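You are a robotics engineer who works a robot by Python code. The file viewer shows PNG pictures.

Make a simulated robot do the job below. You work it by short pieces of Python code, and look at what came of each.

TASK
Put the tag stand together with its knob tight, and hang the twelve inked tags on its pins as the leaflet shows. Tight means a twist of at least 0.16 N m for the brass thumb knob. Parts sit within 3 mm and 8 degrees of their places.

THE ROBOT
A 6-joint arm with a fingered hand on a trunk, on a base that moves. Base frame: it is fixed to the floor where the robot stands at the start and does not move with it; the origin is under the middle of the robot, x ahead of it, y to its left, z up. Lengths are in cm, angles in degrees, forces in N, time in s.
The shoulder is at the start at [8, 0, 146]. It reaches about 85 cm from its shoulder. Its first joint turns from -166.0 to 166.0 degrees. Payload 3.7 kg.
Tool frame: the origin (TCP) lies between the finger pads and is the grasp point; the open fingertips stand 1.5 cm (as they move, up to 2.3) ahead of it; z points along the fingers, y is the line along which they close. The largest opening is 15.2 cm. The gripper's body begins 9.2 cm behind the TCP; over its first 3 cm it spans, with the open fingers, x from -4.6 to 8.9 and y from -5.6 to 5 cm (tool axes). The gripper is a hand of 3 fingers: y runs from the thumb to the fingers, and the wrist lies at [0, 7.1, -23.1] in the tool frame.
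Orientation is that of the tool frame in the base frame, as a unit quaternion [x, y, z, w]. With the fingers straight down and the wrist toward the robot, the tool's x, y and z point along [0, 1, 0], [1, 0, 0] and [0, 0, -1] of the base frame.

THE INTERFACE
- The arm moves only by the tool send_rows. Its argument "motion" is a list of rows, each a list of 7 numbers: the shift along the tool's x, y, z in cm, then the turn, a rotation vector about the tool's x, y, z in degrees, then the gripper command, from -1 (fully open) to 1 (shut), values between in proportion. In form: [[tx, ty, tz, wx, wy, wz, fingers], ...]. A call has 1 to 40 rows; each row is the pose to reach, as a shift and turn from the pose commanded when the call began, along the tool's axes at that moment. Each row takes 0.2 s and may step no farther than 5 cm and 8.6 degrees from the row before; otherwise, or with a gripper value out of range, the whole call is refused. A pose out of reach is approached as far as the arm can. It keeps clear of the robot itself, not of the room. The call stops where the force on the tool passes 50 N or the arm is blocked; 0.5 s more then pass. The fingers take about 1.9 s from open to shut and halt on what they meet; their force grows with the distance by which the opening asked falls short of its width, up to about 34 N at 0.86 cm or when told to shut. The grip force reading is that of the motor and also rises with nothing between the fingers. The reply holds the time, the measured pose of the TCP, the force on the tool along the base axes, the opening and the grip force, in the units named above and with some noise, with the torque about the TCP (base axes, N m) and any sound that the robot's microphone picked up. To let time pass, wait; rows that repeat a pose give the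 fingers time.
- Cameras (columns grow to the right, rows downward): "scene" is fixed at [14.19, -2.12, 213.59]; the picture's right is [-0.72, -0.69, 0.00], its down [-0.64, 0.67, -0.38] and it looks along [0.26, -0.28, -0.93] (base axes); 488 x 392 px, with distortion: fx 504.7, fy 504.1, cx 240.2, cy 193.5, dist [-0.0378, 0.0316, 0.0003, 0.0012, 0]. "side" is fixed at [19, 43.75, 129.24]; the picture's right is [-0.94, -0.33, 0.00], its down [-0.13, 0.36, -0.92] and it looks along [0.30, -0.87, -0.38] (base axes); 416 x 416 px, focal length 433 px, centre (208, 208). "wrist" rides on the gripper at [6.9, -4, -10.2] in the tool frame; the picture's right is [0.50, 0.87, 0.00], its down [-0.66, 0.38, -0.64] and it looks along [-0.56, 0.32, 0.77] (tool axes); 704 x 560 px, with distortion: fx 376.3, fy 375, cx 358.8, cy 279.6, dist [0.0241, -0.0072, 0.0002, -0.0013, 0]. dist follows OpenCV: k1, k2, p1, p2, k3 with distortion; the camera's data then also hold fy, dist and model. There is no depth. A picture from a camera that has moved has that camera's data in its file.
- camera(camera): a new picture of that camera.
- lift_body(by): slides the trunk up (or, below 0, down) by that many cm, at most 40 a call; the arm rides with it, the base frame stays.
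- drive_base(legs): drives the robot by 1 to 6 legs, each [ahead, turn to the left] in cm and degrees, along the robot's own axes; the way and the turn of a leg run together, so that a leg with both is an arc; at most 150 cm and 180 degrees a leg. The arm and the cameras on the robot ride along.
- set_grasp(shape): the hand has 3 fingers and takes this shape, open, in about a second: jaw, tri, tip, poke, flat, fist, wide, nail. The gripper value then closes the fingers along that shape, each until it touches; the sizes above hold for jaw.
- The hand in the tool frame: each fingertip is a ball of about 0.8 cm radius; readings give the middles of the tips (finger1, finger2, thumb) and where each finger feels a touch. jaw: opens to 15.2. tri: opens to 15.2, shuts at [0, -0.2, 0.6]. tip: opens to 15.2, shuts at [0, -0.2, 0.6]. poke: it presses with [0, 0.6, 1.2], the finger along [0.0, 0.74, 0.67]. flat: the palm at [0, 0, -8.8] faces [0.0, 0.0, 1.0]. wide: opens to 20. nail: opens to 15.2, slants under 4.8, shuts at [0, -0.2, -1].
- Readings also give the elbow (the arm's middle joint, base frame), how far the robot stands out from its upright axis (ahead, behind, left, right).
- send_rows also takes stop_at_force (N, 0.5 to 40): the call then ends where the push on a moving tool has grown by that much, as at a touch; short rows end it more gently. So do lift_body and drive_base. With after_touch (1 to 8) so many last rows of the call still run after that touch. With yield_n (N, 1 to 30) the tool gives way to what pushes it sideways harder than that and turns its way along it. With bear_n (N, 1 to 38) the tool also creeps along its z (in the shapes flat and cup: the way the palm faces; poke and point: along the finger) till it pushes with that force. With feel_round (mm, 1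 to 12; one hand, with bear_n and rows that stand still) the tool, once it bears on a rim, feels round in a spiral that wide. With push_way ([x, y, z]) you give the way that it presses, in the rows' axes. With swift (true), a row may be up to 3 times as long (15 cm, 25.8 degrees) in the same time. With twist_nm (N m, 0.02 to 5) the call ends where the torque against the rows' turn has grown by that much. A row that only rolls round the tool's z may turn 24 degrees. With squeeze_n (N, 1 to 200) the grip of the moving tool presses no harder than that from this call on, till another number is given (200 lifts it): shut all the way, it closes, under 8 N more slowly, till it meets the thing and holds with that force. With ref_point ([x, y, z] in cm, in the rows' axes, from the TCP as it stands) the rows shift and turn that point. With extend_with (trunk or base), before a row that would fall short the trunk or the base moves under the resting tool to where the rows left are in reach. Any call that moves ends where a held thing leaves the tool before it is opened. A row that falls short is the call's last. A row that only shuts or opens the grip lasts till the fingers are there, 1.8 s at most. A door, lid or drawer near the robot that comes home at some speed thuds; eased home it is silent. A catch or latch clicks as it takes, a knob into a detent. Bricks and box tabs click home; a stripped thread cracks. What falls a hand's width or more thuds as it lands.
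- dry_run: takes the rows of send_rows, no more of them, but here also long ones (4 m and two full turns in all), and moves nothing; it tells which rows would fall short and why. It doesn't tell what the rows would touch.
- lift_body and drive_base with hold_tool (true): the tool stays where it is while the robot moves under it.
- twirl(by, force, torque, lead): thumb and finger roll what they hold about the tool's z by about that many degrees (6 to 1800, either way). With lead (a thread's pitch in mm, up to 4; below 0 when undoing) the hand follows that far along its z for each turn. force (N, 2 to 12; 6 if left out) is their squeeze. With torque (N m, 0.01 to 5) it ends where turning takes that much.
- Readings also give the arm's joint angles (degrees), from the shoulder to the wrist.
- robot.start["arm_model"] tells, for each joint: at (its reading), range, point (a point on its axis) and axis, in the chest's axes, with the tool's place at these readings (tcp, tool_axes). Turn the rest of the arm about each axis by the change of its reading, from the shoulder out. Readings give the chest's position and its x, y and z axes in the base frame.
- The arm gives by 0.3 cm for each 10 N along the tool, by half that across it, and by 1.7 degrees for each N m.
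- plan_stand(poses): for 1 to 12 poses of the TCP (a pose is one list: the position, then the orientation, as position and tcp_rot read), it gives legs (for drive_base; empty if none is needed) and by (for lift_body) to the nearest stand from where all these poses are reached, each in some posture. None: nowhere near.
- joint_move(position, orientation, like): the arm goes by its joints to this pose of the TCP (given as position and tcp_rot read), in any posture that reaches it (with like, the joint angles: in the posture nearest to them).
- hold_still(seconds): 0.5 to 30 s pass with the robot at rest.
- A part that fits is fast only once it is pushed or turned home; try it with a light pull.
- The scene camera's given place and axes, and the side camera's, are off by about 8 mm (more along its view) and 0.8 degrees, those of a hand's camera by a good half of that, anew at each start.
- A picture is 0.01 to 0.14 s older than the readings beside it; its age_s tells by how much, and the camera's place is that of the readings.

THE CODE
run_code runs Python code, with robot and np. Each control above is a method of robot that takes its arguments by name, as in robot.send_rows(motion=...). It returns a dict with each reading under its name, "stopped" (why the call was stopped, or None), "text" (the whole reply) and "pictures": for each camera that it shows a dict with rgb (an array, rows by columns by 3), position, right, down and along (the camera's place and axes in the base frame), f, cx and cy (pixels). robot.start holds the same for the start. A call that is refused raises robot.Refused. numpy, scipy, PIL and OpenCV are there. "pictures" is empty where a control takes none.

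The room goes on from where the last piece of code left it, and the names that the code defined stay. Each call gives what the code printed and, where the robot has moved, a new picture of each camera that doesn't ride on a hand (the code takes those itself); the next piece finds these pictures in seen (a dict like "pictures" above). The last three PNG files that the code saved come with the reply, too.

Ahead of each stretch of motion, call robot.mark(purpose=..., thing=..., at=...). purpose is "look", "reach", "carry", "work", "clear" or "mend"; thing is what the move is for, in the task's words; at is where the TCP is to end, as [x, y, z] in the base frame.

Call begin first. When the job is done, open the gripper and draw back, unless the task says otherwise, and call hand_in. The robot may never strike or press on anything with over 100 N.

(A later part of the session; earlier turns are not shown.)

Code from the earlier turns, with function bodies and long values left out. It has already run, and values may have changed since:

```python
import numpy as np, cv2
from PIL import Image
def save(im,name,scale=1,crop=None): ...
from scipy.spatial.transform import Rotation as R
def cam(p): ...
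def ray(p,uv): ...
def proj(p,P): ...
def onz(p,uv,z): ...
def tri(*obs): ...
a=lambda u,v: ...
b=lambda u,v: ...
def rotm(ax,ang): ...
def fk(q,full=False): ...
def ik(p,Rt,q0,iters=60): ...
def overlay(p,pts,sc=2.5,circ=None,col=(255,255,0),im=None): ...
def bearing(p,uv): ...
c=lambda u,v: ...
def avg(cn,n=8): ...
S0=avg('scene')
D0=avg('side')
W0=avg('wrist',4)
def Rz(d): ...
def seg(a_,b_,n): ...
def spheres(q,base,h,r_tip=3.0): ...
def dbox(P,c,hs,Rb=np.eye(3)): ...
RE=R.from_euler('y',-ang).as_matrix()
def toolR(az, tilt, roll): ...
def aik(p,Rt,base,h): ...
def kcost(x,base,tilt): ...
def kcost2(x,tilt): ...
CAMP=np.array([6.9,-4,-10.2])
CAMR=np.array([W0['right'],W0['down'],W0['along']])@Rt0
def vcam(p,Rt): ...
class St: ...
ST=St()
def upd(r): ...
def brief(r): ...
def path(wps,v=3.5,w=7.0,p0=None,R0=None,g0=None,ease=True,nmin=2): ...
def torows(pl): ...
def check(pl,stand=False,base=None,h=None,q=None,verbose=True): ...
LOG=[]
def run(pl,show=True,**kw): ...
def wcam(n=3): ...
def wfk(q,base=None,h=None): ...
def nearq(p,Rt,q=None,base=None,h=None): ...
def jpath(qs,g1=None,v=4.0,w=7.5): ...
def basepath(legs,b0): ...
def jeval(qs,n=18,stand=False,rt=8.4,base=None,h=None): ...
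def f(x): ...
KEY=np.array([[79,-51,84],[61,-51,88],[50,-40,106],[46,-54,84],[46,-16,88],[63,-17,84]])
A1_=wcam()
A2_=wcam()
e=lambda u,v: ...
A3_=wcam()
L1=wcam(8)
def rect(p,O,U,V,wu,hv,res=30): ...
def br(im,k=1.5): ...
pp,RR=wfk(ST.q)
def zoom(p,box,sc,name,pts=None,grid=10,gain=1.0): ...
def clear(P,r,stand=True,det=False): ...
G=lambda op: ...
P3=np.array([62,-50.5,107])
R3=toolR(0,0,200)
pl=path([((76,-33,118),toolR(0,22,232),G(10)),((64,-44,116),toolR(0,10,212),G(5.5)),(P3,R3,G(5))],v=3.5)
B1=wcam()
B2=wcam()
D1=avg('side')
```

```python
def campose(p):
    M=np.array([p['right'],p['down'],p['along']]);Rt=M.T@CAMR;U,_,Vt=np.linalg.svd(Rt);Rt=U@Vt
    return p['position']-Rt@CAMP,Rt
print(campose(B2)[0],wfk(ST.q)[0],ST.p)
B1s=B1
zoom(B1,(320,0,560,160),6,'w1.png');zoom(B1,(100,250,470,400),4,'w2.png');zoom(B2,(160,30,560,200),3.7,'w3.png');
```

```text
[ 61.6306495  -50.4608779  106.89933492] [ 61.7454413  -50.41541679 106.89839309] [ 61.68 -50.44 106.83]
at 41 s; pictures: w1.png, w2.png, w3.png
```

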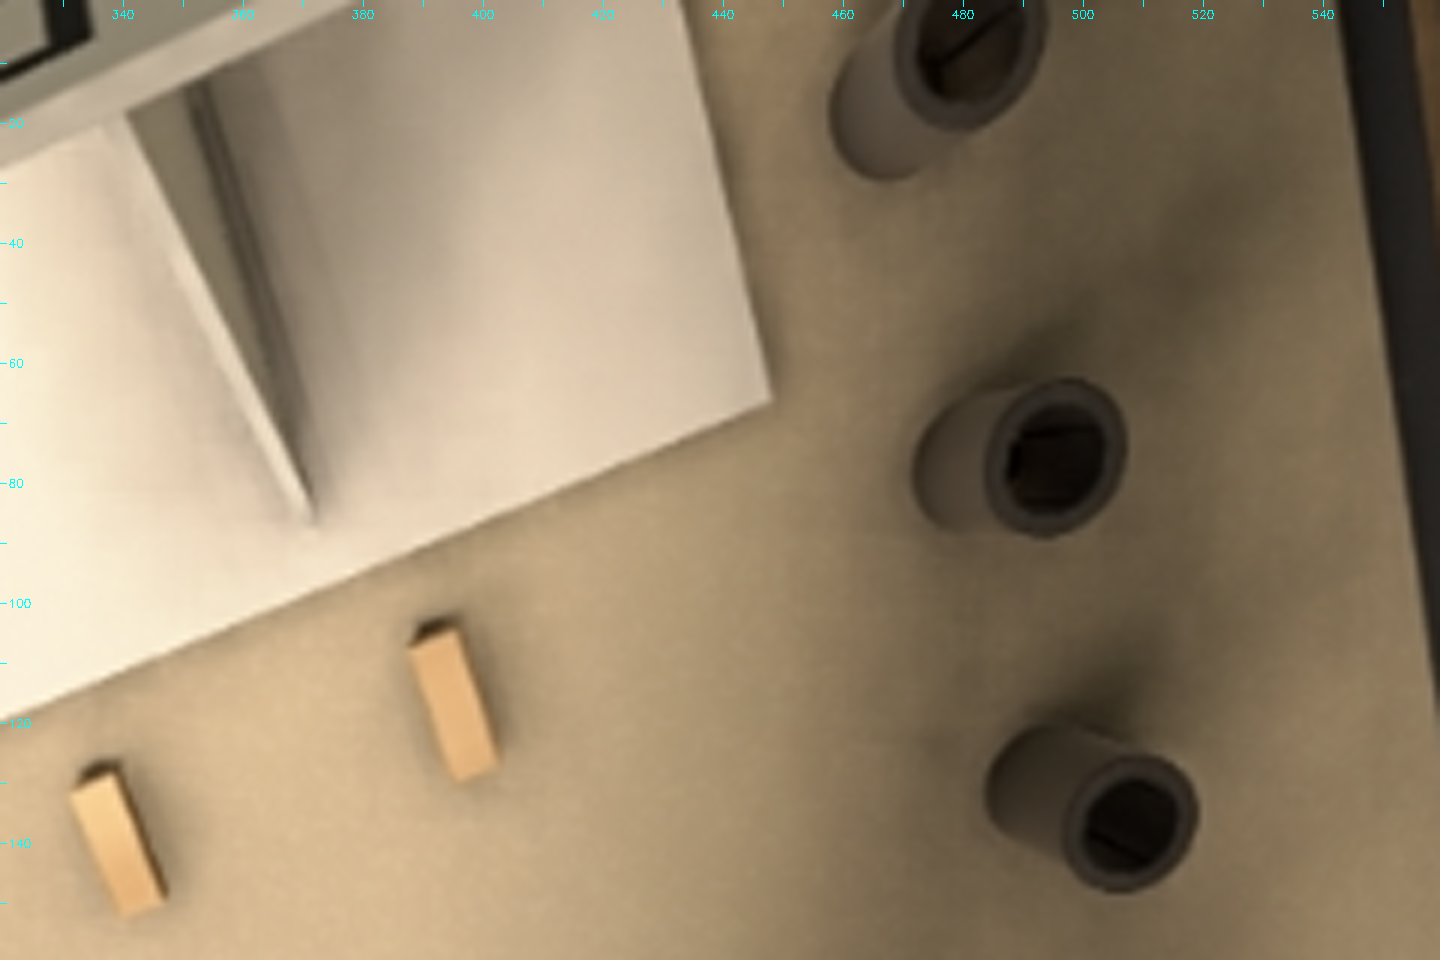

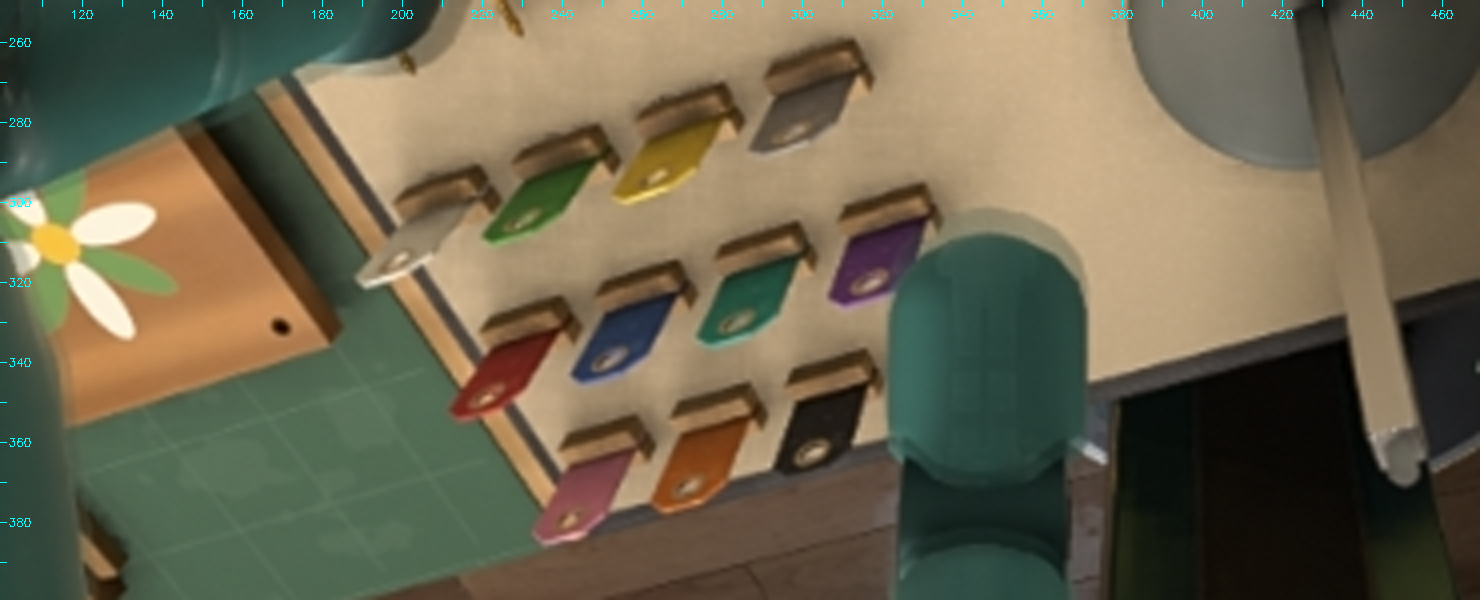

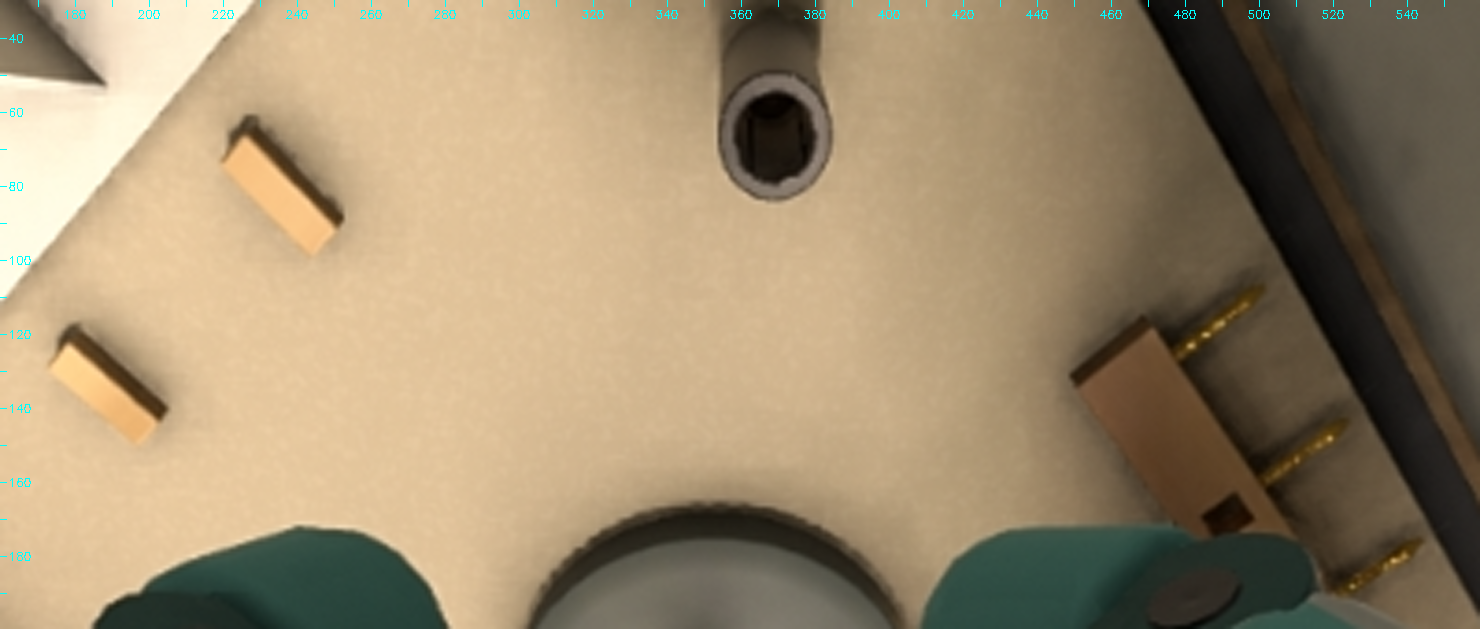

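```python
from scipy.optimize import least_squares
def zc(x0,y0,sc): return lambda X,Y:((X+.5)/sc-.5+x0,(Y+.5)/sc-.5+y0)
PICS={'W0':W0,'A1':A1_,'A3':A3_,'L1':L1,'B1':B1,'B2':B2,'D':D0,'S':S0}
OBS=[]
def add(pn,z_,d,w=1):
    for k,v in d.items(): OBS.append((pn,k,z_(*v),w))
add('B1',zc(320,0,6),dict(slm=(1056,457),sln=(1131,823),slf=(969,50),ec=(773,401),bA=(454,705),bB=(118,845)))
add('B1',zc(100,250,4),dict(white=(398,262),green=(527,217),yellow=(657,176),grey=(797,131),red=(484,398),blue=(610,358),teal=(737,320),purple=(869,281),pink=(569,518),orange=(688,486),black=(812,452),fl=(56,243),fh=(281,326)))
add('B1',zc(100,250,4),dict(stud=(1405,470)),.5)
add('B2',zc(160,30,3.7),dict(sln=(775,136),bA=(280,196),bB=(104,393),h3=(1228,513)))
add('B2',zc(0,0,2),dict(purple=(535,664),teal=(483,700),black=(553,741),brown=(605,711),orange=(507,771),pink=(458,797),fh=(291,746)),.6)
add('A3',zc(180,180,5),dict(h5=(487,141),h4=(496,372),white=(110,748),green=(322,745),yellow=(545,743),grey=(760,742),red=(122,994),blue=(335,992),teal=(548,991),pink=(135,1235),orange=(345,1232),black=(554,1229)))
add('A3',zc(400,70,3),dict(bA=(233,424),bB=(66,425),sln=(540,561),ec=(399,359),knob=(519,80)))
add('A3',zc(0,0,1.5),dict(fl=(139,442),fh=(219,512)),.6)
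add('L1',zc(190,360,4),dict(white=(89,207),green=(240,206),yellow=(395,204),red=(111,352),blue=(259,350),teal=(406,348),pink=(133,487),orange=(274,484),black=(416,482)))
add('L1',zc(0,0,2),dict(fl=(221,753),fh=(326,824)),.6)
add('W0',zc(440,260,7),dict(h3=(825,348),mc=(237,268)))
add('A1',zc(0,0,1.5),dict(slf=(185,43),slm=(119,107),et=(456,112)),.6)
add('D',zc(95,245,7),dict(white=(160,402),green=(264,287),yellow=(354,183),grey=(435,98),red=(400,452),blue=(488,332),teal=(568,228),purple=(639,133),pink=(645,505),orange=(726,380),black=(792,268),brown=(851,170),h4=(46,243),fh=(66,750)))
add('D',zc(70,40,5),dict(slf=(313,763),slm=(411,776),sln=(512,789),et=(246,396),ec=(348,899),stud=(642,521),h3=(813,896),mc=(995,908)))
add('D',zc(0,100,4),dict(h5=(306,700),fl=(178,1082)))
add('S',zc(170,90,7),dict(knob=(191,140),slf=(296,182),slm=(396,263),sln=(498,345),bA=(241,485),bB=(122,594),ec=(310,349),stud=(519,513),h3=(821,585),mc=(1045,664)))
add('S',zc(40,60,4),dict(h5=(402,620),h4=(458,671),fl=(250,973),fh=(383,968),et=(633,82)))
TAGS='white green yellow grey red blue teal purple pink orange black brown'.split()
CAL={'w':np.zeros(6),'D':np.zeros(6),'S':np.zeros(6)}
def kind(p): return 'w' if p['rgb'].shape[1]==704 else ('D' if p['rgb'].shape[1]==416 else 'S')
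def cc(p,cal=None,dx=None):
    x=(CAL if cal is None else cal)[kind(p)]
    if dx is not None: x=x+dx
    M=np.array([p['right'],p['down'],p['along']],float);U,_,Vt=np.linalg.svd(M);M=U@Vt
    q=dict(p);q['position']=p['position']+M.T@x[:3];M2=R.from_rotvec(np.radians(x[3:])).as_matrix().T@M
    q['right'],q['down'],q['along']=M2;return q
def proj(p,P):
    K,d,M,o=cam(p);q=(np.atleast_2d(np.array(P,float))-o)@M.T
    x=q[:,0]/q[:,2];y=q[:,1]/q[:,2];r2=x*x+y*y;f=1+d[0]*r2+d[1]*r2*r2+d[4]*r2**3
    return np.c_[K[0,0]*(x*f+2*d[2]*x*y+d[3]*(r2+2*x*x))+K[0,2],K[1,1]*(y*f+d[2]*(r2+2*y*y)+2*d[3]*x*y)+K[1,2]]
def BA(verbose=True):
    global PT
    names=sorted({o[1] for o in OBS if sum(o2[1]==o[1] for o2 in OBS)>1})
    X0=np.array([tri(*[(cc(PICS[o[0]]),o[2]) for o in OBS if o[1]==n])[0] for n in names])
    pn=list(PICS);ob={k:[o for o in OBS if o[0]==k and o[1] in names] for k in pn}
    def res(x,det=False):
        cal={'w':x[:6],'D':x[6:12],'S':x[12:18]};X=x[18:].reshape(-1,3);out=[];dd={}
        for k in pn:
            if not ob[k]: continue
            c_=cc(PICS[k],cal)
            P=np.array([X[names.index(o[1])]+(np.array([.12*np.sign(c_['position'][0]-X[names.index(o[1])][0]),0,0]) if o[1] in TAGS else 0) for o in ob[k]])
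            e_=(proj(c_,P)-np.array([o[2] for o in ob[k]]));dd[k]=e_
            out.append((e_*np.array([o[3] for o in ob[k]])[:,None]).ravel()/0.4)
        out+=[x[:3]/.4,x[3:6]/.5,x[6:9]/.9,x[9:12]/.8,x[12:15]/.9,x[15:18]/.8]
        return dd if det else np.concatenate(out)
    r=least_squares(res,np.r_[CAL['w'],CAL['D'],CAL['S'],X0.ravel()],loss='soft_l1')
    x=r.x;CAL.update({'w':x[:6],'D':x[6:12],'S':x[12:18]});PT=dict(zip(names,x[18:].reshape(-1,3)))
    sd=np.sqrt(np.diag(np.linalg.inv(r.jac.T@r.jac)))
    if verbose:
        for k in CAL: print(k,CAL[k].round(2))
        print('sd',sd[:18].round(2))
        for k,e_ in res(x,True).items(): print(k,'rms',np.sqrt((e_**2).mean()).round(2),[(o[1],v.round(1).tolist()) for o,v in zip(ob[k],e_) if np.abs(v).max()>0.9])
        for i,n in enumerate(names): print(n,PT[n].round(2),sd[18+3*i:21+3*i].round(2))
BA()
```

```text
w [ 0.78  0.69 -0.23 -0.02 -0.32 -0.86]
D [ 0.87 -0.11  0.37 -0.52 -0.26  0.06]
S [ 0.6  -0.44 -1.81  0.21 -0.31 -0.05]
sd [0.1  0.11 0.06 0.14 0.12 0.08 0.27 0.35 0.22 0.2  0.16 0.22 0.59 0.72
 0.28 0.28 0.24 0.11]
W0 rms 0.21 []
A1 rms 2.28 [('slf', [3.7, -0.4]), ('slm', [4.1, -0.8])]
A3 rms 0.33 []
L1 rms 0.41 [('yellow', [1.0, 0.1])]
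B1 rms 0.62 [('sln', [-1.2, 0.2]), ('bA', [-1.0, 0.0]), ('bB', [-1.1, -0.1]), ('green', [-1.8, 0.3]), ('grey', [-1.1, -0.5]), ('red', [0.2, -1.0]), ('stud', [-1.4, -0.3])]
B2 rms 0.41 [('pink', [0.9, 0.4])]
D rms 0.28 [('mc', [-0.1, -1.0])]
S rms 0.24 []
bA [ 67.68 -42.43  82.21] [0.08 0.05 0.15]
bB [ 67.57 -35.45  82.32] [0.08 0.06 0.15]
black [ 40.75 -19.41  86.17] [0.07 0.08 0.14]
blue [ 46.84 -14.13  86.27] [0.07 0.08 0.14]
brown [ 40.89 -24.58  86.14] [0.09 0.12 0.14]
ec [ 70.44 -49.45  81.34] [0.11 0.07 0.19]
et [ 74.33 -49.49 107.68] [0.18 0.19 0.18]
fh [50.58 -0.46 83.44] [0.08 0.1  0.15]
fl [56.56  5.77 83.55] [0.09 0.11 0.16]
green [ 53.04 -13.99  86.32] [0.07 0.08 0.13]
grey [ 53.19 -24.47  86.14] [0.08 0.07 0.14]
h3 [ 46.89 -55.87  82.18] [0.05 0.03 0.15]
h4 [ 62.02 -17.67  83.54] [0.09 0.08 0.15]
h5 [ 67.68 -17.53  83.51] [0.1  0.08 0.15]
knob [ 81.34 -53.    82.25] [0.31 0.37 0.76]
mc [ 38.01 -59.97  81.37] [0.15 0.13 0.28]
orange [ 40.6  -14.23  86.2 ] [0.07 0.08 0.14]
pink [40.56 -9.06 86.3 ] [0.07 0.09 0.15]
purple [ 46.99 -24.52  86.19] [0.08 0.08 0.13]
red [46.73 -8.92 86.33] [0.07 0.09 0.14]
slf [ 73.75 -52.48  87.42] [0.1  0.06 0.21]
slm [ 68.07 -52.66  87.32] [0.09 0.06 0.2 ]
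sln [ 62.31 -52.61  87.45] [0.07 0.04 0.15]
stud [ 50.46 -41.48 105.49] [0.1  0.12 0.12]
teal [ 46.9  -19.3   86.19] [0.07 0.07 0.13]
white [52.9  -8.87 86.31] [0.07 0.09 0.13]
yellow [ 53.14 -19.29  86.32] [0.07 0.08 0.13]
at 41 s; pictures: none, as the robot has not moved
```

```python
def tipw(p):
    c,Rt=campose(p);return c+p['tips']@Rt.T
im=overlay(cc(B2),tipw(B2),sc=2,circ=.8,col=(255,0,0));Image.fromarray(im[250:850,300:1100]).save('w1.png')
zoom(A1_,(0,0,330,120),4,'w2.png',proj(cc(A1_),[PT['slf'],PT['slm'],PT['et']]))
zoom(D1,(120,40,220,150),9,'w3.png',proj(cc(D1),tipw(B2)));
```

```text
at 41 s; pictures: w1.png, w2.png, w3.png
```

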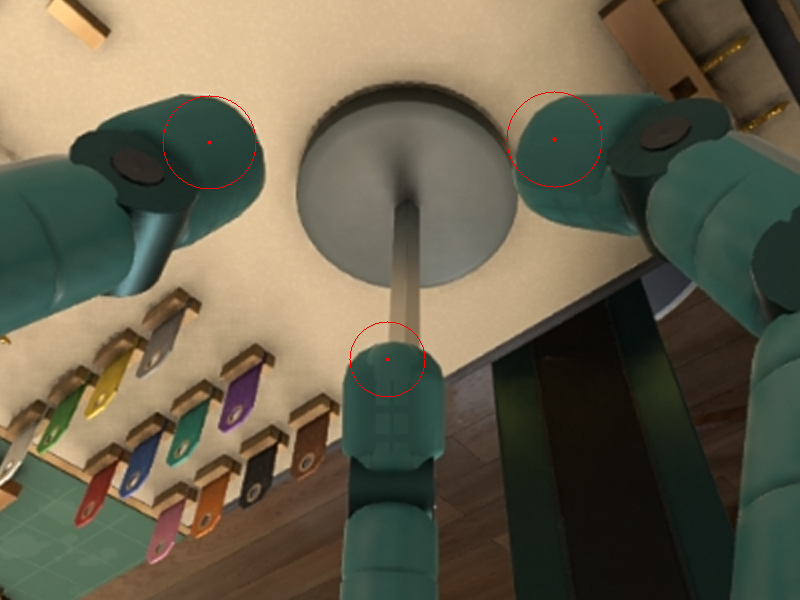

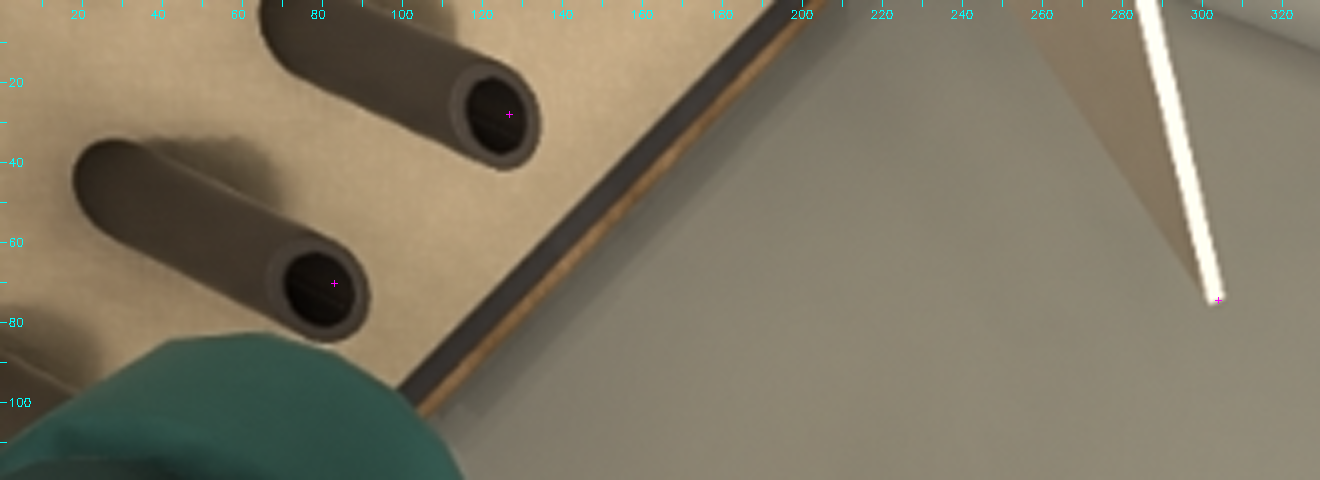

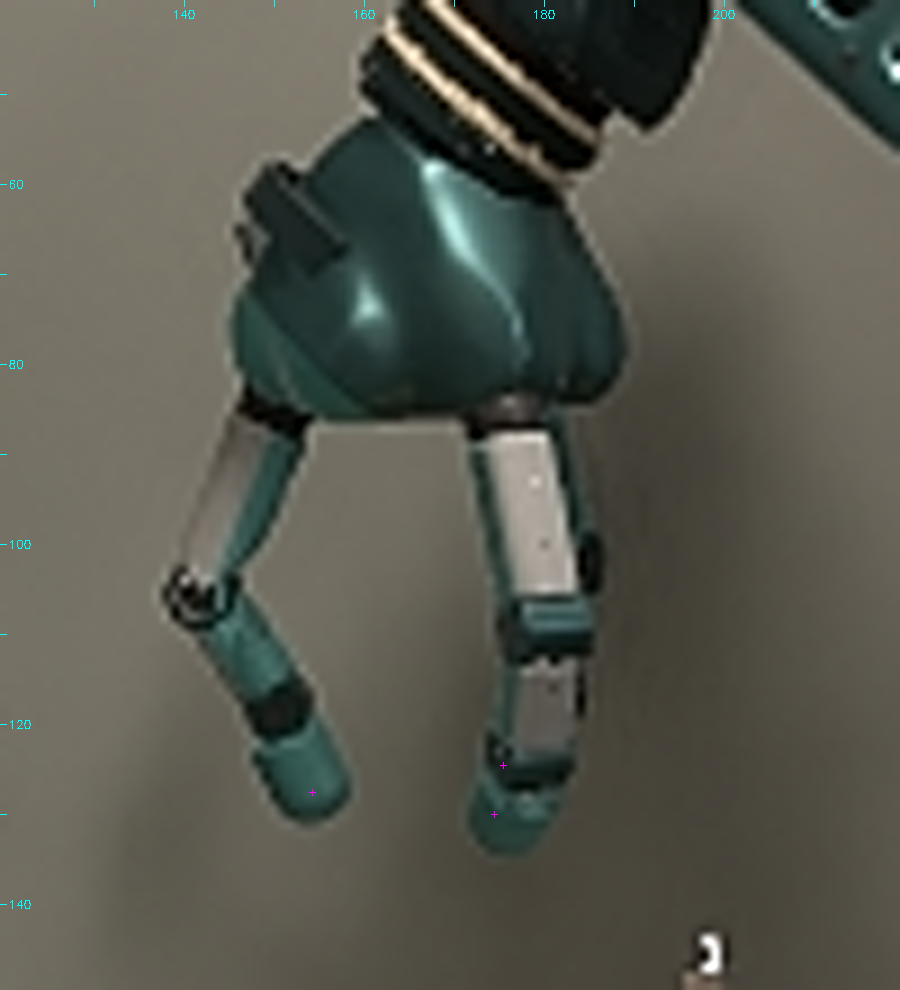

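```python
g3=cv2.cvtColor(A3_['rgb'],cv2.COLOR_RGB2GRAY);g2=cv2.cvtColor(A2_['rgb'],cv2.COLOR_RGB2GRAY)
o3=[o for o in OBS if o[0]=='A3' and o[1] not in('knob','sln')]
p0=np.array([o[2] for o in o3],np.float32).reshape(-1,1,2)
p1,st_,_=cv2.calcOpticalFlowPyrLK(g3,g2,p0,p0+np.float32([3,0]),winSize=(13,13),maxLevel=0,flags=cv2.OPTFLOW_USE_INITIAL_FLOW)
P=np.array([PT[o[1]] for o in o3]);dpred=proj(cc(A2_),P)-proj(cc(A3_),P)
print(np.median((p1-p0)[:,0]-dpred,0),np.std((p1-p0)[:,0]-dpred,0))
PICS['A2']=A2_
for o,u in zip(o3,p1[:,0]): OBS.append(('A2',o[1],tuple(u),o[3]*.6))
TIPOBS=[(B2,2,(252.5,204.0)),(B2,0,(439.5,204.0)),(B2,1,(346.3,319.5))]
DP={}
def BA(verbose=True,sp=.06,sr=.08,tipw_=4.0):
    global PT
    names=sorted({o[1] for o in OBS if sum(o2[1]==o[1] for o2 in OBS)>1})
    X0=np.array([tri(*[(cc(PICS[o[0]]),o[2]) for o in OBS if o[1]==n])[0] for n in names])
    pn=list(PICS);wn=[k for k in pn if kind(PICS[k])=='w'];ob={k:[o for o in OBS if o[0]==k and o[1] in names] for k in pn}
    nw=6*len(wn);ix={k:[names.index(o[1]) for o in ob[k]] for k in pn};tg={k:np.array([o[1] in TAGS for o in ob[k]]) for k in pn}
    def res(x,det=False):
        cal={'w':x[:6],'D':x[6:12],'S':x[12:18]};dp=x[18:18+nw].reshape(-1,6);X=x[18+nw:].reshape(-1,3);out=[];dd={}
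        for k in pn:
            if not ob[k]: continue
            c_=cc(PICS[k],cal,dp[wn.index(k)] if k in wn else None)
            P=X[ix[k]].copy();P[:,0]+=tg[k]*.12*np.sign(c_['position'][0]-P[:,0])
            e_=(proj(c_,P)-np.array([o[2] for o in ob[k]]));dd[k]=e_
            out.append((e_*np.array([o[3] for o in ob[k]])[:,None]).ravel()/0.35)
        te=np.array([proj(cc(p,cal),tipw(p)[i])[0]-uv for p,i,uv in TIPOBS])
        out+=[te.ravel()/tipw_,x[:3]/.45,x[3:6]/.5,x[6:9]/.9,x[9:12]/.8,x[12:15]/.9,x[15:18]/.8,(dp/[sp,sp,sp,sr,sr,sr]).ravel()]
        return (dd,te) if det else np.concatenate(out)
    r=least_squares(res,np.r_[CAL['w'],CAL['D'],CAL['S'],np.zeros(nw),X0.ravel()],loss='soft_l1',f_scale=2)
    x=r.x;CAL.update({'w':x[:6],'D':x[6:12],'S':x[12:18]});PT=dict(zip(names,x[18+nw:].reshape(-1,3)));DP.update(zip(wn,x[18:18+nw].reshape(-1,6)))
    sd=np.sqrt(np.diag(np.linalg.inv(r.jac.T@r.jac)))
    if verbose:
        for k in CAL: print(k,CAL[k].round(2))
        print('sd',sd[:18].round(2));dd,te=res(x,True);print('tips',te.round(1).tolist())
        for k,e_ in dd.items(): print(k,'rms',np.sqrt((e_**2).mean()).round(2),DP.get(k,np.zeros(1)).round(2),[(o[1],v.round(1).tolist()) for o,v in zip(ob[k],e_) if np.abs(v).max()>0.9])
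        for i,n in enumerate(names): print(n,PT[n].round(2),sd[18+nw+3*i:21+nw+3*i].round(2))
BA()
```

```text
[0.87535059 0.58209438] [5.28010762 1.42419918]
w [ 0.48  0.27  0.02 -0.21  0.03 -0.45]
D [ 0.69  0.95  0.33 -0.06 -0.23  0.2 ]
S [-0.09 -0.1  -1.61  0.35 -0.08 -0.03]
sd [0.08 0.09 0.09 0.16 0.11 0.1  0.24 0.38 0.28 0.18 0.14 0.19 0.44 0.55
 0.34 0.22 0.18 0.12]
tips [[5.4, 2.1], [-5.5, 0.0], [1.6, -5.8]]
W0 rms 0.11 [ 0.01 -0.03 -0.01  0.04  0.02 -0.01] []
A1 rms 0.16 [-0.01  0.    0.    0.01 -0.01  0.02] []
A3 rms 0.16 [ 0.03  0.03  0.01 -0.09  0.01 -0.07] []
L1 rms 0.17 [ 0.07 -0.02 -0.01  0.01  0.1  -0.01] []
B1 rms 0.34 [-0.12  0.02  0.02  0.07 -0.01  0.02] [('green', [-1.2, 0.6])]
B2 rms 0.35 [-0.01 -0.   -0.06 -0.02 -0.04  0.02] [('orange', [-0.9, -0.2])]
D rms 0.23 [0.] []
S rms 0.15 [0.] []
A2 rms 4.0 [ 0.01  0.01  0.01 -0.04 -0.06  0.  ] [('grey', [19.7, -0.3]), ('teal', [11.0, -5.0]), ('bA', [0.0, 2.2])]
bA [ 67.77 -42.52  81.87] [0.1  0.06 0.17]
bB [ 67.68 -35.54  81.89] [0.1  0.07 0.17]
black [ 40.86 -19.3   85.74] [0.09 0.1  0.21]
blue [ 47.01 -14.06  85.79] [0.09 0.11 0.2 ]
brown [ 41.01 -24.48  85.73] [0.1  0.13 0.21]
ec [ 70.5  -49.44  81.32] [0.1  0.07 0.2 ]
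et [ 74.44 -49.39 107.63] [0.14 0.14 0.15]
fh [50.82 -0.43 82.85] [0.11 0.15 0.22]
fl [56.86  5.77 82.9 ] [0.12 0.17 0.21]
green [ 53.22 -13.97  85.82] [0.09 0.11 0.19]
grey [ 53.34 -24.41  85.74] [0.09 0.09 0.19]
h3 [ 46.94 -55.87  81.92] [0.07 0.06 0.19]
h4 [ 62.2  -17.7   83.12] [0.1 0.1 0.2]
h5 [ 67.86 -17.59  83.1 ] [0.11 0.1  0.19]
knob [ 81.11 -52.8   82.7 ] [0.25 0.3  0.61]
mc [ 38.12 -60.02  80.92] [0.12 0.11 0.24]
orange [ 40.76 -14.12  85.73] [0.1  0.12 0.22]
pink [40.73 -8.94 85.79] [0.1  0.13 0.22]
purple [ 47.17 -24.43  85.76] [0.09 0.1  0.2 ]
red [46.93 -8.86 85.81] [0.1  0.13 0.21]
slf [ 73.85 -52.39  87.46] [0.1  0.07 0.19]
slm [ 68.21 -52.56  87.31] [0.09 0.06 0.18]
sln [ 62.42 -52.64  87.25] [0.08 0.05 0.17]
stud [ 50.62 -41.33 105.17] [0.08 0.08 0.15]
teal [ 47.03 -19.21  85.75] [0.09 0.1  0.2 ]
white [53.13 -8.84 85.8 ] [0.1  0.12 0.2 ]
yellow [ 53.32 -19.26  85.88] [0.09 0.1  0.19]
at 41 s; pictures: none, as the robot has not moved
```

```python
OBS=[o for o in OBS if not(o[0]=='A2' and o[1] in('grey','teal','bA'))]
z9=zc(120,40,9);tp,tR=campose(B2)
def onplane(p,uv,P0,n):
    o,v=ray(p,uv);return o+v*((np.array(P0)-o)@n)/(v@n)
for k,uv in dict(base=(275,408),knuckle=(197,597),dip=(280,705),tipc=(307,783),palm=(350,420),bodyL=(232,325),ring=(361,80),top=(365,118)).items():
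    print(k,(tR.T@(onplane(cc(D1),z9(*uv),tp,tR[:,0])-tp)).round(2))
for k,uv in dict(ringR=(605,140),bodyR=(628,345),link=(660,128)).items():
    print(k,(tR.T@(onplane(cc(D1),z9(*uv),tp,tR[:,0])-tp)).round(2))
# wall corner, from vertical line in several views
rows=[];rhs=[]
for p,uvs in((A1_,[e(460,3),e(860,157)]),(L1,[(650,79.5),(700,67)]),(D0,[c(170,10),c(200,315)]),(S0,[c(443,20),c(466,175)]),(W0,[])):
    for uv in uvs:
        o,v=bearing(cc(p),uv);n=np.array([-v[1],v[0]]);rows.append(n);rhs.append(n@o)
x=np.linalg.lstsq(np.array(rows),np.array(rhs),rcond=None)[0];print('corner',x,(np.array(rows)@x-rhs).round(1))
print('table edge',[onz(cc(B2),uv,80.4).round(1) for uv in [(1165/2,398/2),(975/2,10/2)]], 'skirt',[onz(cc(A2_),e(*uv),0).round(1) for uv in [(677,680),(675,780)]])
zoom(B2,(440,90,600,230),8,'w1.png');zoom(B1,(420,330,480,390),14,'w2.png')
zoom(D1,(180,135,220,160),24,'w3.png');
```

```text
base [ 0.   -3.73 -9.14]
knuckle [-0.   -6.06 -4.4 ]
dip [ 0.   -4.07 -1.56]
tipc [-0.   -3.48  0.51]
palm [ 0.   -1.83 -8.82]
bodyL [  0.    -4.69 -11.19]
ring [  0.    -1.11 -17.  ]
top [  0.    -1.06 -16.11]
ringR [  0.     4.9  -15.52]
bodyR [  0.     5.34 -10.58]
link [ -0.     6.28 -15.79]
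corner [ 94.50357052 -61.38588341] [-0.1  0.2 -0.1 -0.2  0.5 -0.1 -0.1 -0.3]
table edge [array([ 36.6, -61.8,  80.4]), array([ 58.7, -61.8,  80.4])] skirt [array([-15.7, -61.9,   0. ]), array([-42.3, -62.4,   0. ])]
at 41 s; pictures: w1.png, w2.png, w3.png
```

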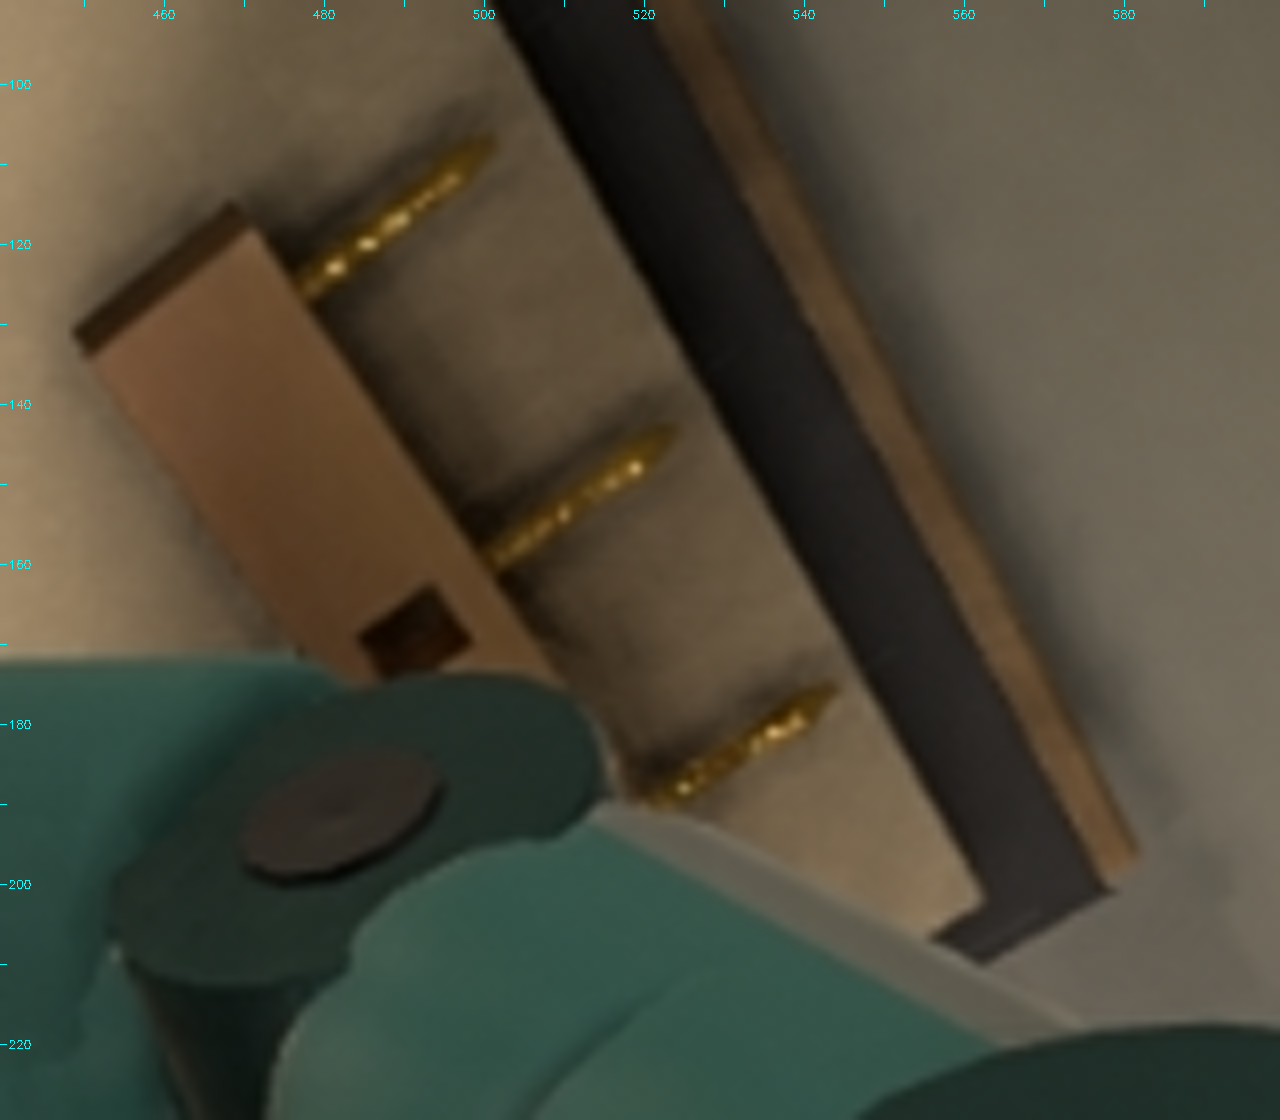

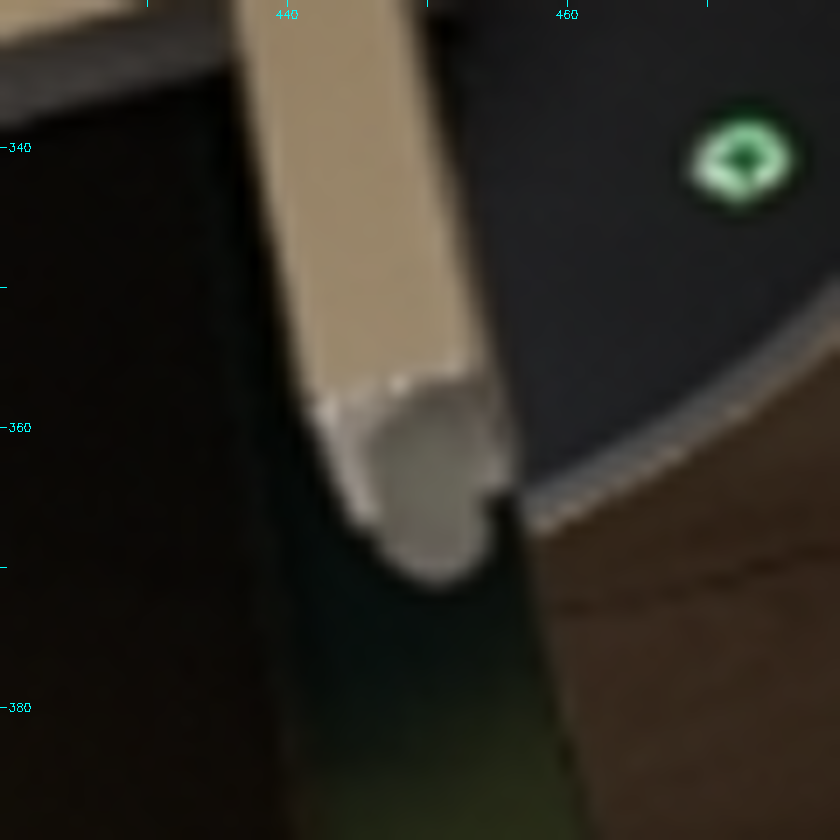

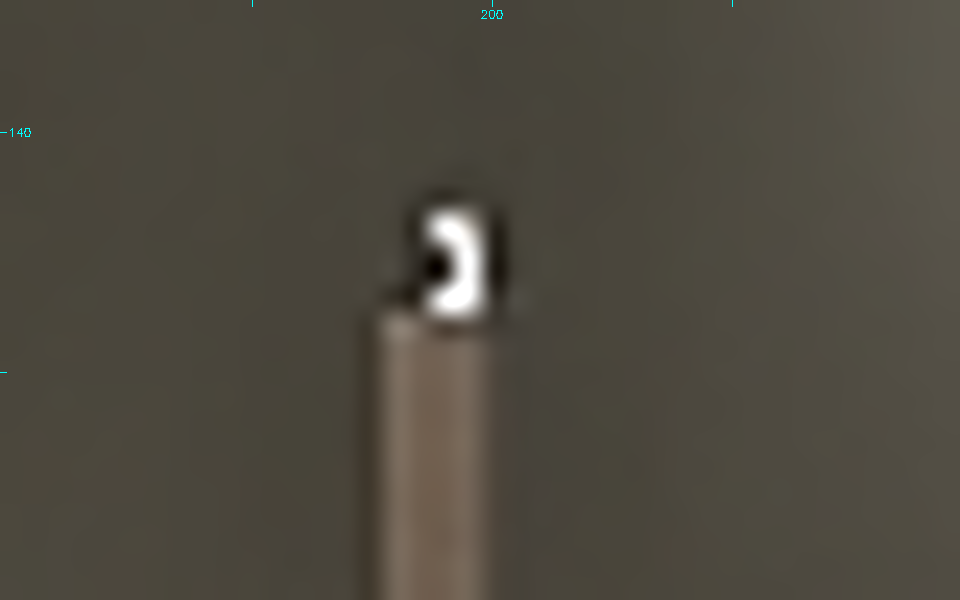

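```python
from scipy.ndimage import map_coordinates, gaussian_filter1d
def L3(a_,b_,n):
    a_=np.array(a_,float);b_=np.array(b_,float);t=(np.arange(n)+.5)/n
    return a_+t[:,None]*(b_-a_),np.tile((b_-a_)/np.linalg.norm(b_-a_),(n,1))
def C3(c_,r,n,a0=0,a1=360,M=np.eye(3)):
    t=np.radians(a0+(np.arange(n)+.5)/n*(a1-a0))
    return np.array(c_)+np.c_[r*np.cos(t),r*np.sin(t),0*t]@M.T,np.c_[-np.sin(t),np.cos(t),0*t]@M.T
def cat(cs): return np.vstack([x[0] for x in cs]),np.vstack([x[1] for x in cs])
def cylsil(o,p0,p1,r,n):
    p0=np.array(p0,float);p1=np.array(p1,float);ax=(p1-p0)/np.linalg.norm(p1-p0);v=o-p0;v=v-ax*(v@ax);D=np.linalg.norm(v);v/=D;u=np.cross(ax,v)
    return [L3(p0+off,p1+off,n) for off in (r*(v*r/D+sg*u*np.sqrt(1-(r/D)**2)) for sg in(1,-1))]
def fmask(p):
    if kind(p)!='w': return np.zeros(p['rgb'].shape[:2],bool)
    if 'mask' in p: return p['mask']
    im=p['rgb'].astype(float);m=(im[...,1]>im[...,0]*1.35+3)&(im[...,2]>im[...,0]*1.15)&(im[...,1]<im[...,0]*2.6+10)
    m=cv2.morphologyEx(m.astype(np.uint8),cv2.MORPH_OPEN,np.ones((5,5)))
    return cv2.dilate(m,np.ones((7,7)))>0
def edges(p,c_,P,T,k,thr=4,usemask=True):
    u=proj(c_,P);t=proj(c_,P+T*0.01)-u;t/=np.linalg.norm(t,axis=1)[:,None]+1e-9;n=np.c_[-t[:,1],t[:,0]]
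    ss=np.arange(-k-1.5,k+1.51,.25);im=np.sqrt(p['rgb'].astype(np.float32)*160);H,W=im.shape[:2]
    prof=0
    for dt in(-.8,0,.8):
        xy=u[:,None]+ss[None,:,None]*n[:,None]+dt*t[:,None]
        prof=prof+cv2.remap(im,xy[...,0].astype(np.float32),xy[...,1].astype(np.float32),cv2.INTER_CUBIC)/3
    g=np.linalg.norm(gaussian_filter1d(prof,2.0,axis=1,order=1,mode='nearest'),axis=2)*4
    wg=g*np.exp(-.5*(ss/(k*1.0))**2)*(np.abs(ss)<=k);i=wg.argmax(1);r_=np.arange(len(i))
    for _ in range(3):
        i=np.clip(i,1,len(ss)-2);i=i+(g[r_,i+1]>g[r_,i])-(g[r_,i-1]>g[r_,i])
    i=np.clip(i,1,len(ss)-2);den=g[r_,i-1]-2*g[r_,i]+g[r_,i+1]
    d=ss[i]+.25*np.clip(.5*(g[r_,i-1]-g[r_,i+1])/np.where(den<0,den,-1),-1,1)
    ok=(g[r_,i]>thr)&(np.abs(d)<k)&(u[:,0]>3)&(u[:,0]<W-4)&(u[:,1]>3)&(u[:,1]<H-4)
    if usemask: ok&=~fmask(p)[np.clip(u[:,1].astype(int),0,H-1),np.clip(u[:,0].astype(int),0,W-1)]
    return u+d[:,None]*n,n,ok
def efit(model,x0,pics,sig=None,ks=(4,2.5,1.5,1.2),posenoise=True,thr=4,usemask=True,verbose=True):
    x0=np.array(x0,float);nx=len(x0);sig=np.ones(nx)*5 if sig is None else np.array(sig,float);npc=len(pics)
    x=np.r_[x0,np.zeros(6*npc)]
    sp=np.concatenate([([.06]*3+[.08]*3 if kind(p)=='w' else [.08]*3+[.02]*3) for p in pics])*(1 if posenoise else 1e-3)
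    for k in ks:
        E=[]
        for j,p in enumerate(pics):
            c_=cc(p,dx=x[nx+6*j:nx+6*j+6]);P,T=model(x[:nx],c_);E.append(edges(p,c_,P,T,k if kind(p)=='w' else min(k,2),thr,usemask))
        def res(x):
            out=[]
            for j,p in enumerate(pics):
                c_=cc(p,dx=x[nx+6*j:nx+6*j+6]);P,T=model(x[:nx],c_);u,n,ok=E[j]
                e_=((proj(c_,P)-u)*n).sum(1)[ok]/.5
                out.append(np.sign(e_)*np.sqrt(np.log1p(e_**2)))
            return np.concatenate(out+[(x[:nx]-x0)/sig,x[nx:]/sp])
        r=least_squares(res,x,x_scale=np.r_[np.minimum(sig,1),sp],max_nfev=15);x=r.x
    sd=np.sqrt(np.diag(np.linalg.pinv(r.jac.T@r.jac)))[:nx]
    info=[]
    for j,p in enumerate(pics):
        c_=cc(p,dx=x[nx+6*j:nx+6*j+6]);P,T=model(x[:nx],c_);u,n,ok=E[j];e_=((proj(c_,P)-u)*n).sum(1)[ok]
        info.append((int(ok.sum()),len(ok),round(float(np.median(np.abs(e_))),2) if ok.any() else None))
    if verbose: print('x',x[:nx].round(3).tolist(),'\n sd',sd.round(3).tolist(),info)
    efit.dx=x[nx:].reshape(-1,6)
    return x[:nx]
def showfit(model,x,pics,name,size=480,dx=None,gain=1.3):
    ims=[]
    for j,p in enumerate(pics):
        c_=cc(p,dx=None if dx is None else dx[j]);u=proj(c_,model(x,c_)[0]);H,W=p['rgb'].shape[:2]
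        u=u[(u[:,0]>0)&(u[:,0]<W)&(u[:,1]>0)&(u[:,1]<H)]
        if not len(u): continue
        m=(u.min(0)+u.max(0))/2;hs=min((u.max(0)-u.min(0)).max()/2+8,400);sc=size/(2*hs)
        A=np.array([[sc,0,size/2-sc*m[0]],[0,sc,size/2-sc*m[1]]]);im=cv2.warpAffine(br(p['rgb'],gain),A,(size,size),flags=cv2.INTER_CUBIC)
        for v in u: cv2.circle(im,tuple(int(round(t*16)) for t in (A@np.r_[v,1])),16,(0,255,255),-1,shift=4)
        ims.append(im)
    nc=min(len(ims),max(1,1500//size))
    while len(ims)%nc: ims.append(ims[0]*0)
    Image.fromarray(np.vstack([np.hstack(ims[i:i+nc]) for i in range(0,len(ims),nc)])).save(name)
def m_post(x,c_,z0=84,disc=True):
    px,py,yaw,wd,zt,zb,rd=x;o=c_['position'];cs=[]
    cn=np.array([[px,py,0]])+np.array([[1,1,0],[-1,1,0],[-1,-1,0],[1,-1,0]])*wd/2@Rz(yaw).T
    v=np.array([px,py])-o[:2];sdv=np.cross(v,cn[:,:2]-o[:2])/np.linalg.norm(cn[:,:2]-o[:2],axis=1)
    for i in(sdv.argmin(),sdv.argmax()): cs.append(L3(cn[i]+[0,0,z0],cn[i]+[0,0,zt-.2],30))
    for i in range(4): cs.append(L3(cn[i]+[0,0,zt],cn[(i+1)%4]+[0,0,zt],2))
    if disc: cs.append(C3([px,py,zb],rd,50))
    return cat(cs)
pics=[B1,B2,A3_,L1,D1,S0]
XP=efit(m_post,[50.65,-41.33,1,.95,104.4,82.9,6.1],pics,sig=[.5,.5,3,.1,.5,.5,.5]);showfit(m_post,XP,pics,'w1.png',dx=efit.dx)
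def m_sl(x,c_):
    px,py,zt,zb,r=x[:5]
    return cat([C3([px,py,zt],r,24)]+cylsil(c_['position'],[px,py,zb+.2],[px,py,zt-.2],r,8)+([C3([px,py,zt],x[5],16)] if kind(c_)=='w' else [])+[C3([px,py,zb],r,8,*(np.degrees(np.arctan2(*(c_['position'][:2]-[px,py])[::-1]))+np.array([-70,70])))])
SL=[]
for k,pics in(('sln',[B1,B2,A3_,D1]),('slm',[B1,A1_,D1]),('slf',[B1,A1_,D1])):
    SL.append(efit(m_sl,list(PT[k])+[81.0,1.1,.78],pics,sig=[.3,.3,.3,.3,.1,.1],ks=(2,1.5,1.2)))
    if k=='sln': showfit(m_sl,SL[-1],pics,'w2.png',360,dx=efit.dx)
```

```text
x [50.719, -41.303, 0.957, 0.952, 104.504, 82.549, 5.96] 
 sd [0.04, 0.036, 0.913, 0.006, 0.056, 0.064, 0.009] [(101, 118, 0.18), (71, 118, 0.06), (103, 118, 0.1), (95, 118, 0.1), (108, 118, 0.23), (111, 118, 0.09)]
x [62.393, -52.637, 87.279, 81.163, 1.083, 0.746] 
 sd [0.044, 0.05, 0.082, 0.093, 0.005, 0.007] [(62, 64, 0.17), (63, 64, 0.18), (62, 64, 0.15), (46, 48, 0.21)]
x [68.187, -52.616, 87.324, 81.187, 1.083, 0.738] 
 sd [0.055, 0.074, 0.092, 0.105, 0.006, 0.008] [(62, 64, 0.12), (60, 64, 0.14), (48, 48, 0.22)]
x [73.936, -52.49, 87.392, 81.278, 1.078, 0.736] 
 sd [0.061, 0.076, 0.095, 0.107, 0.008, 0.01] [(41, 64, 0.13), (55, 64, 0.12), (47, 48, 0.21)]
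at 41 s; pictures: w1.png, w2.png
```

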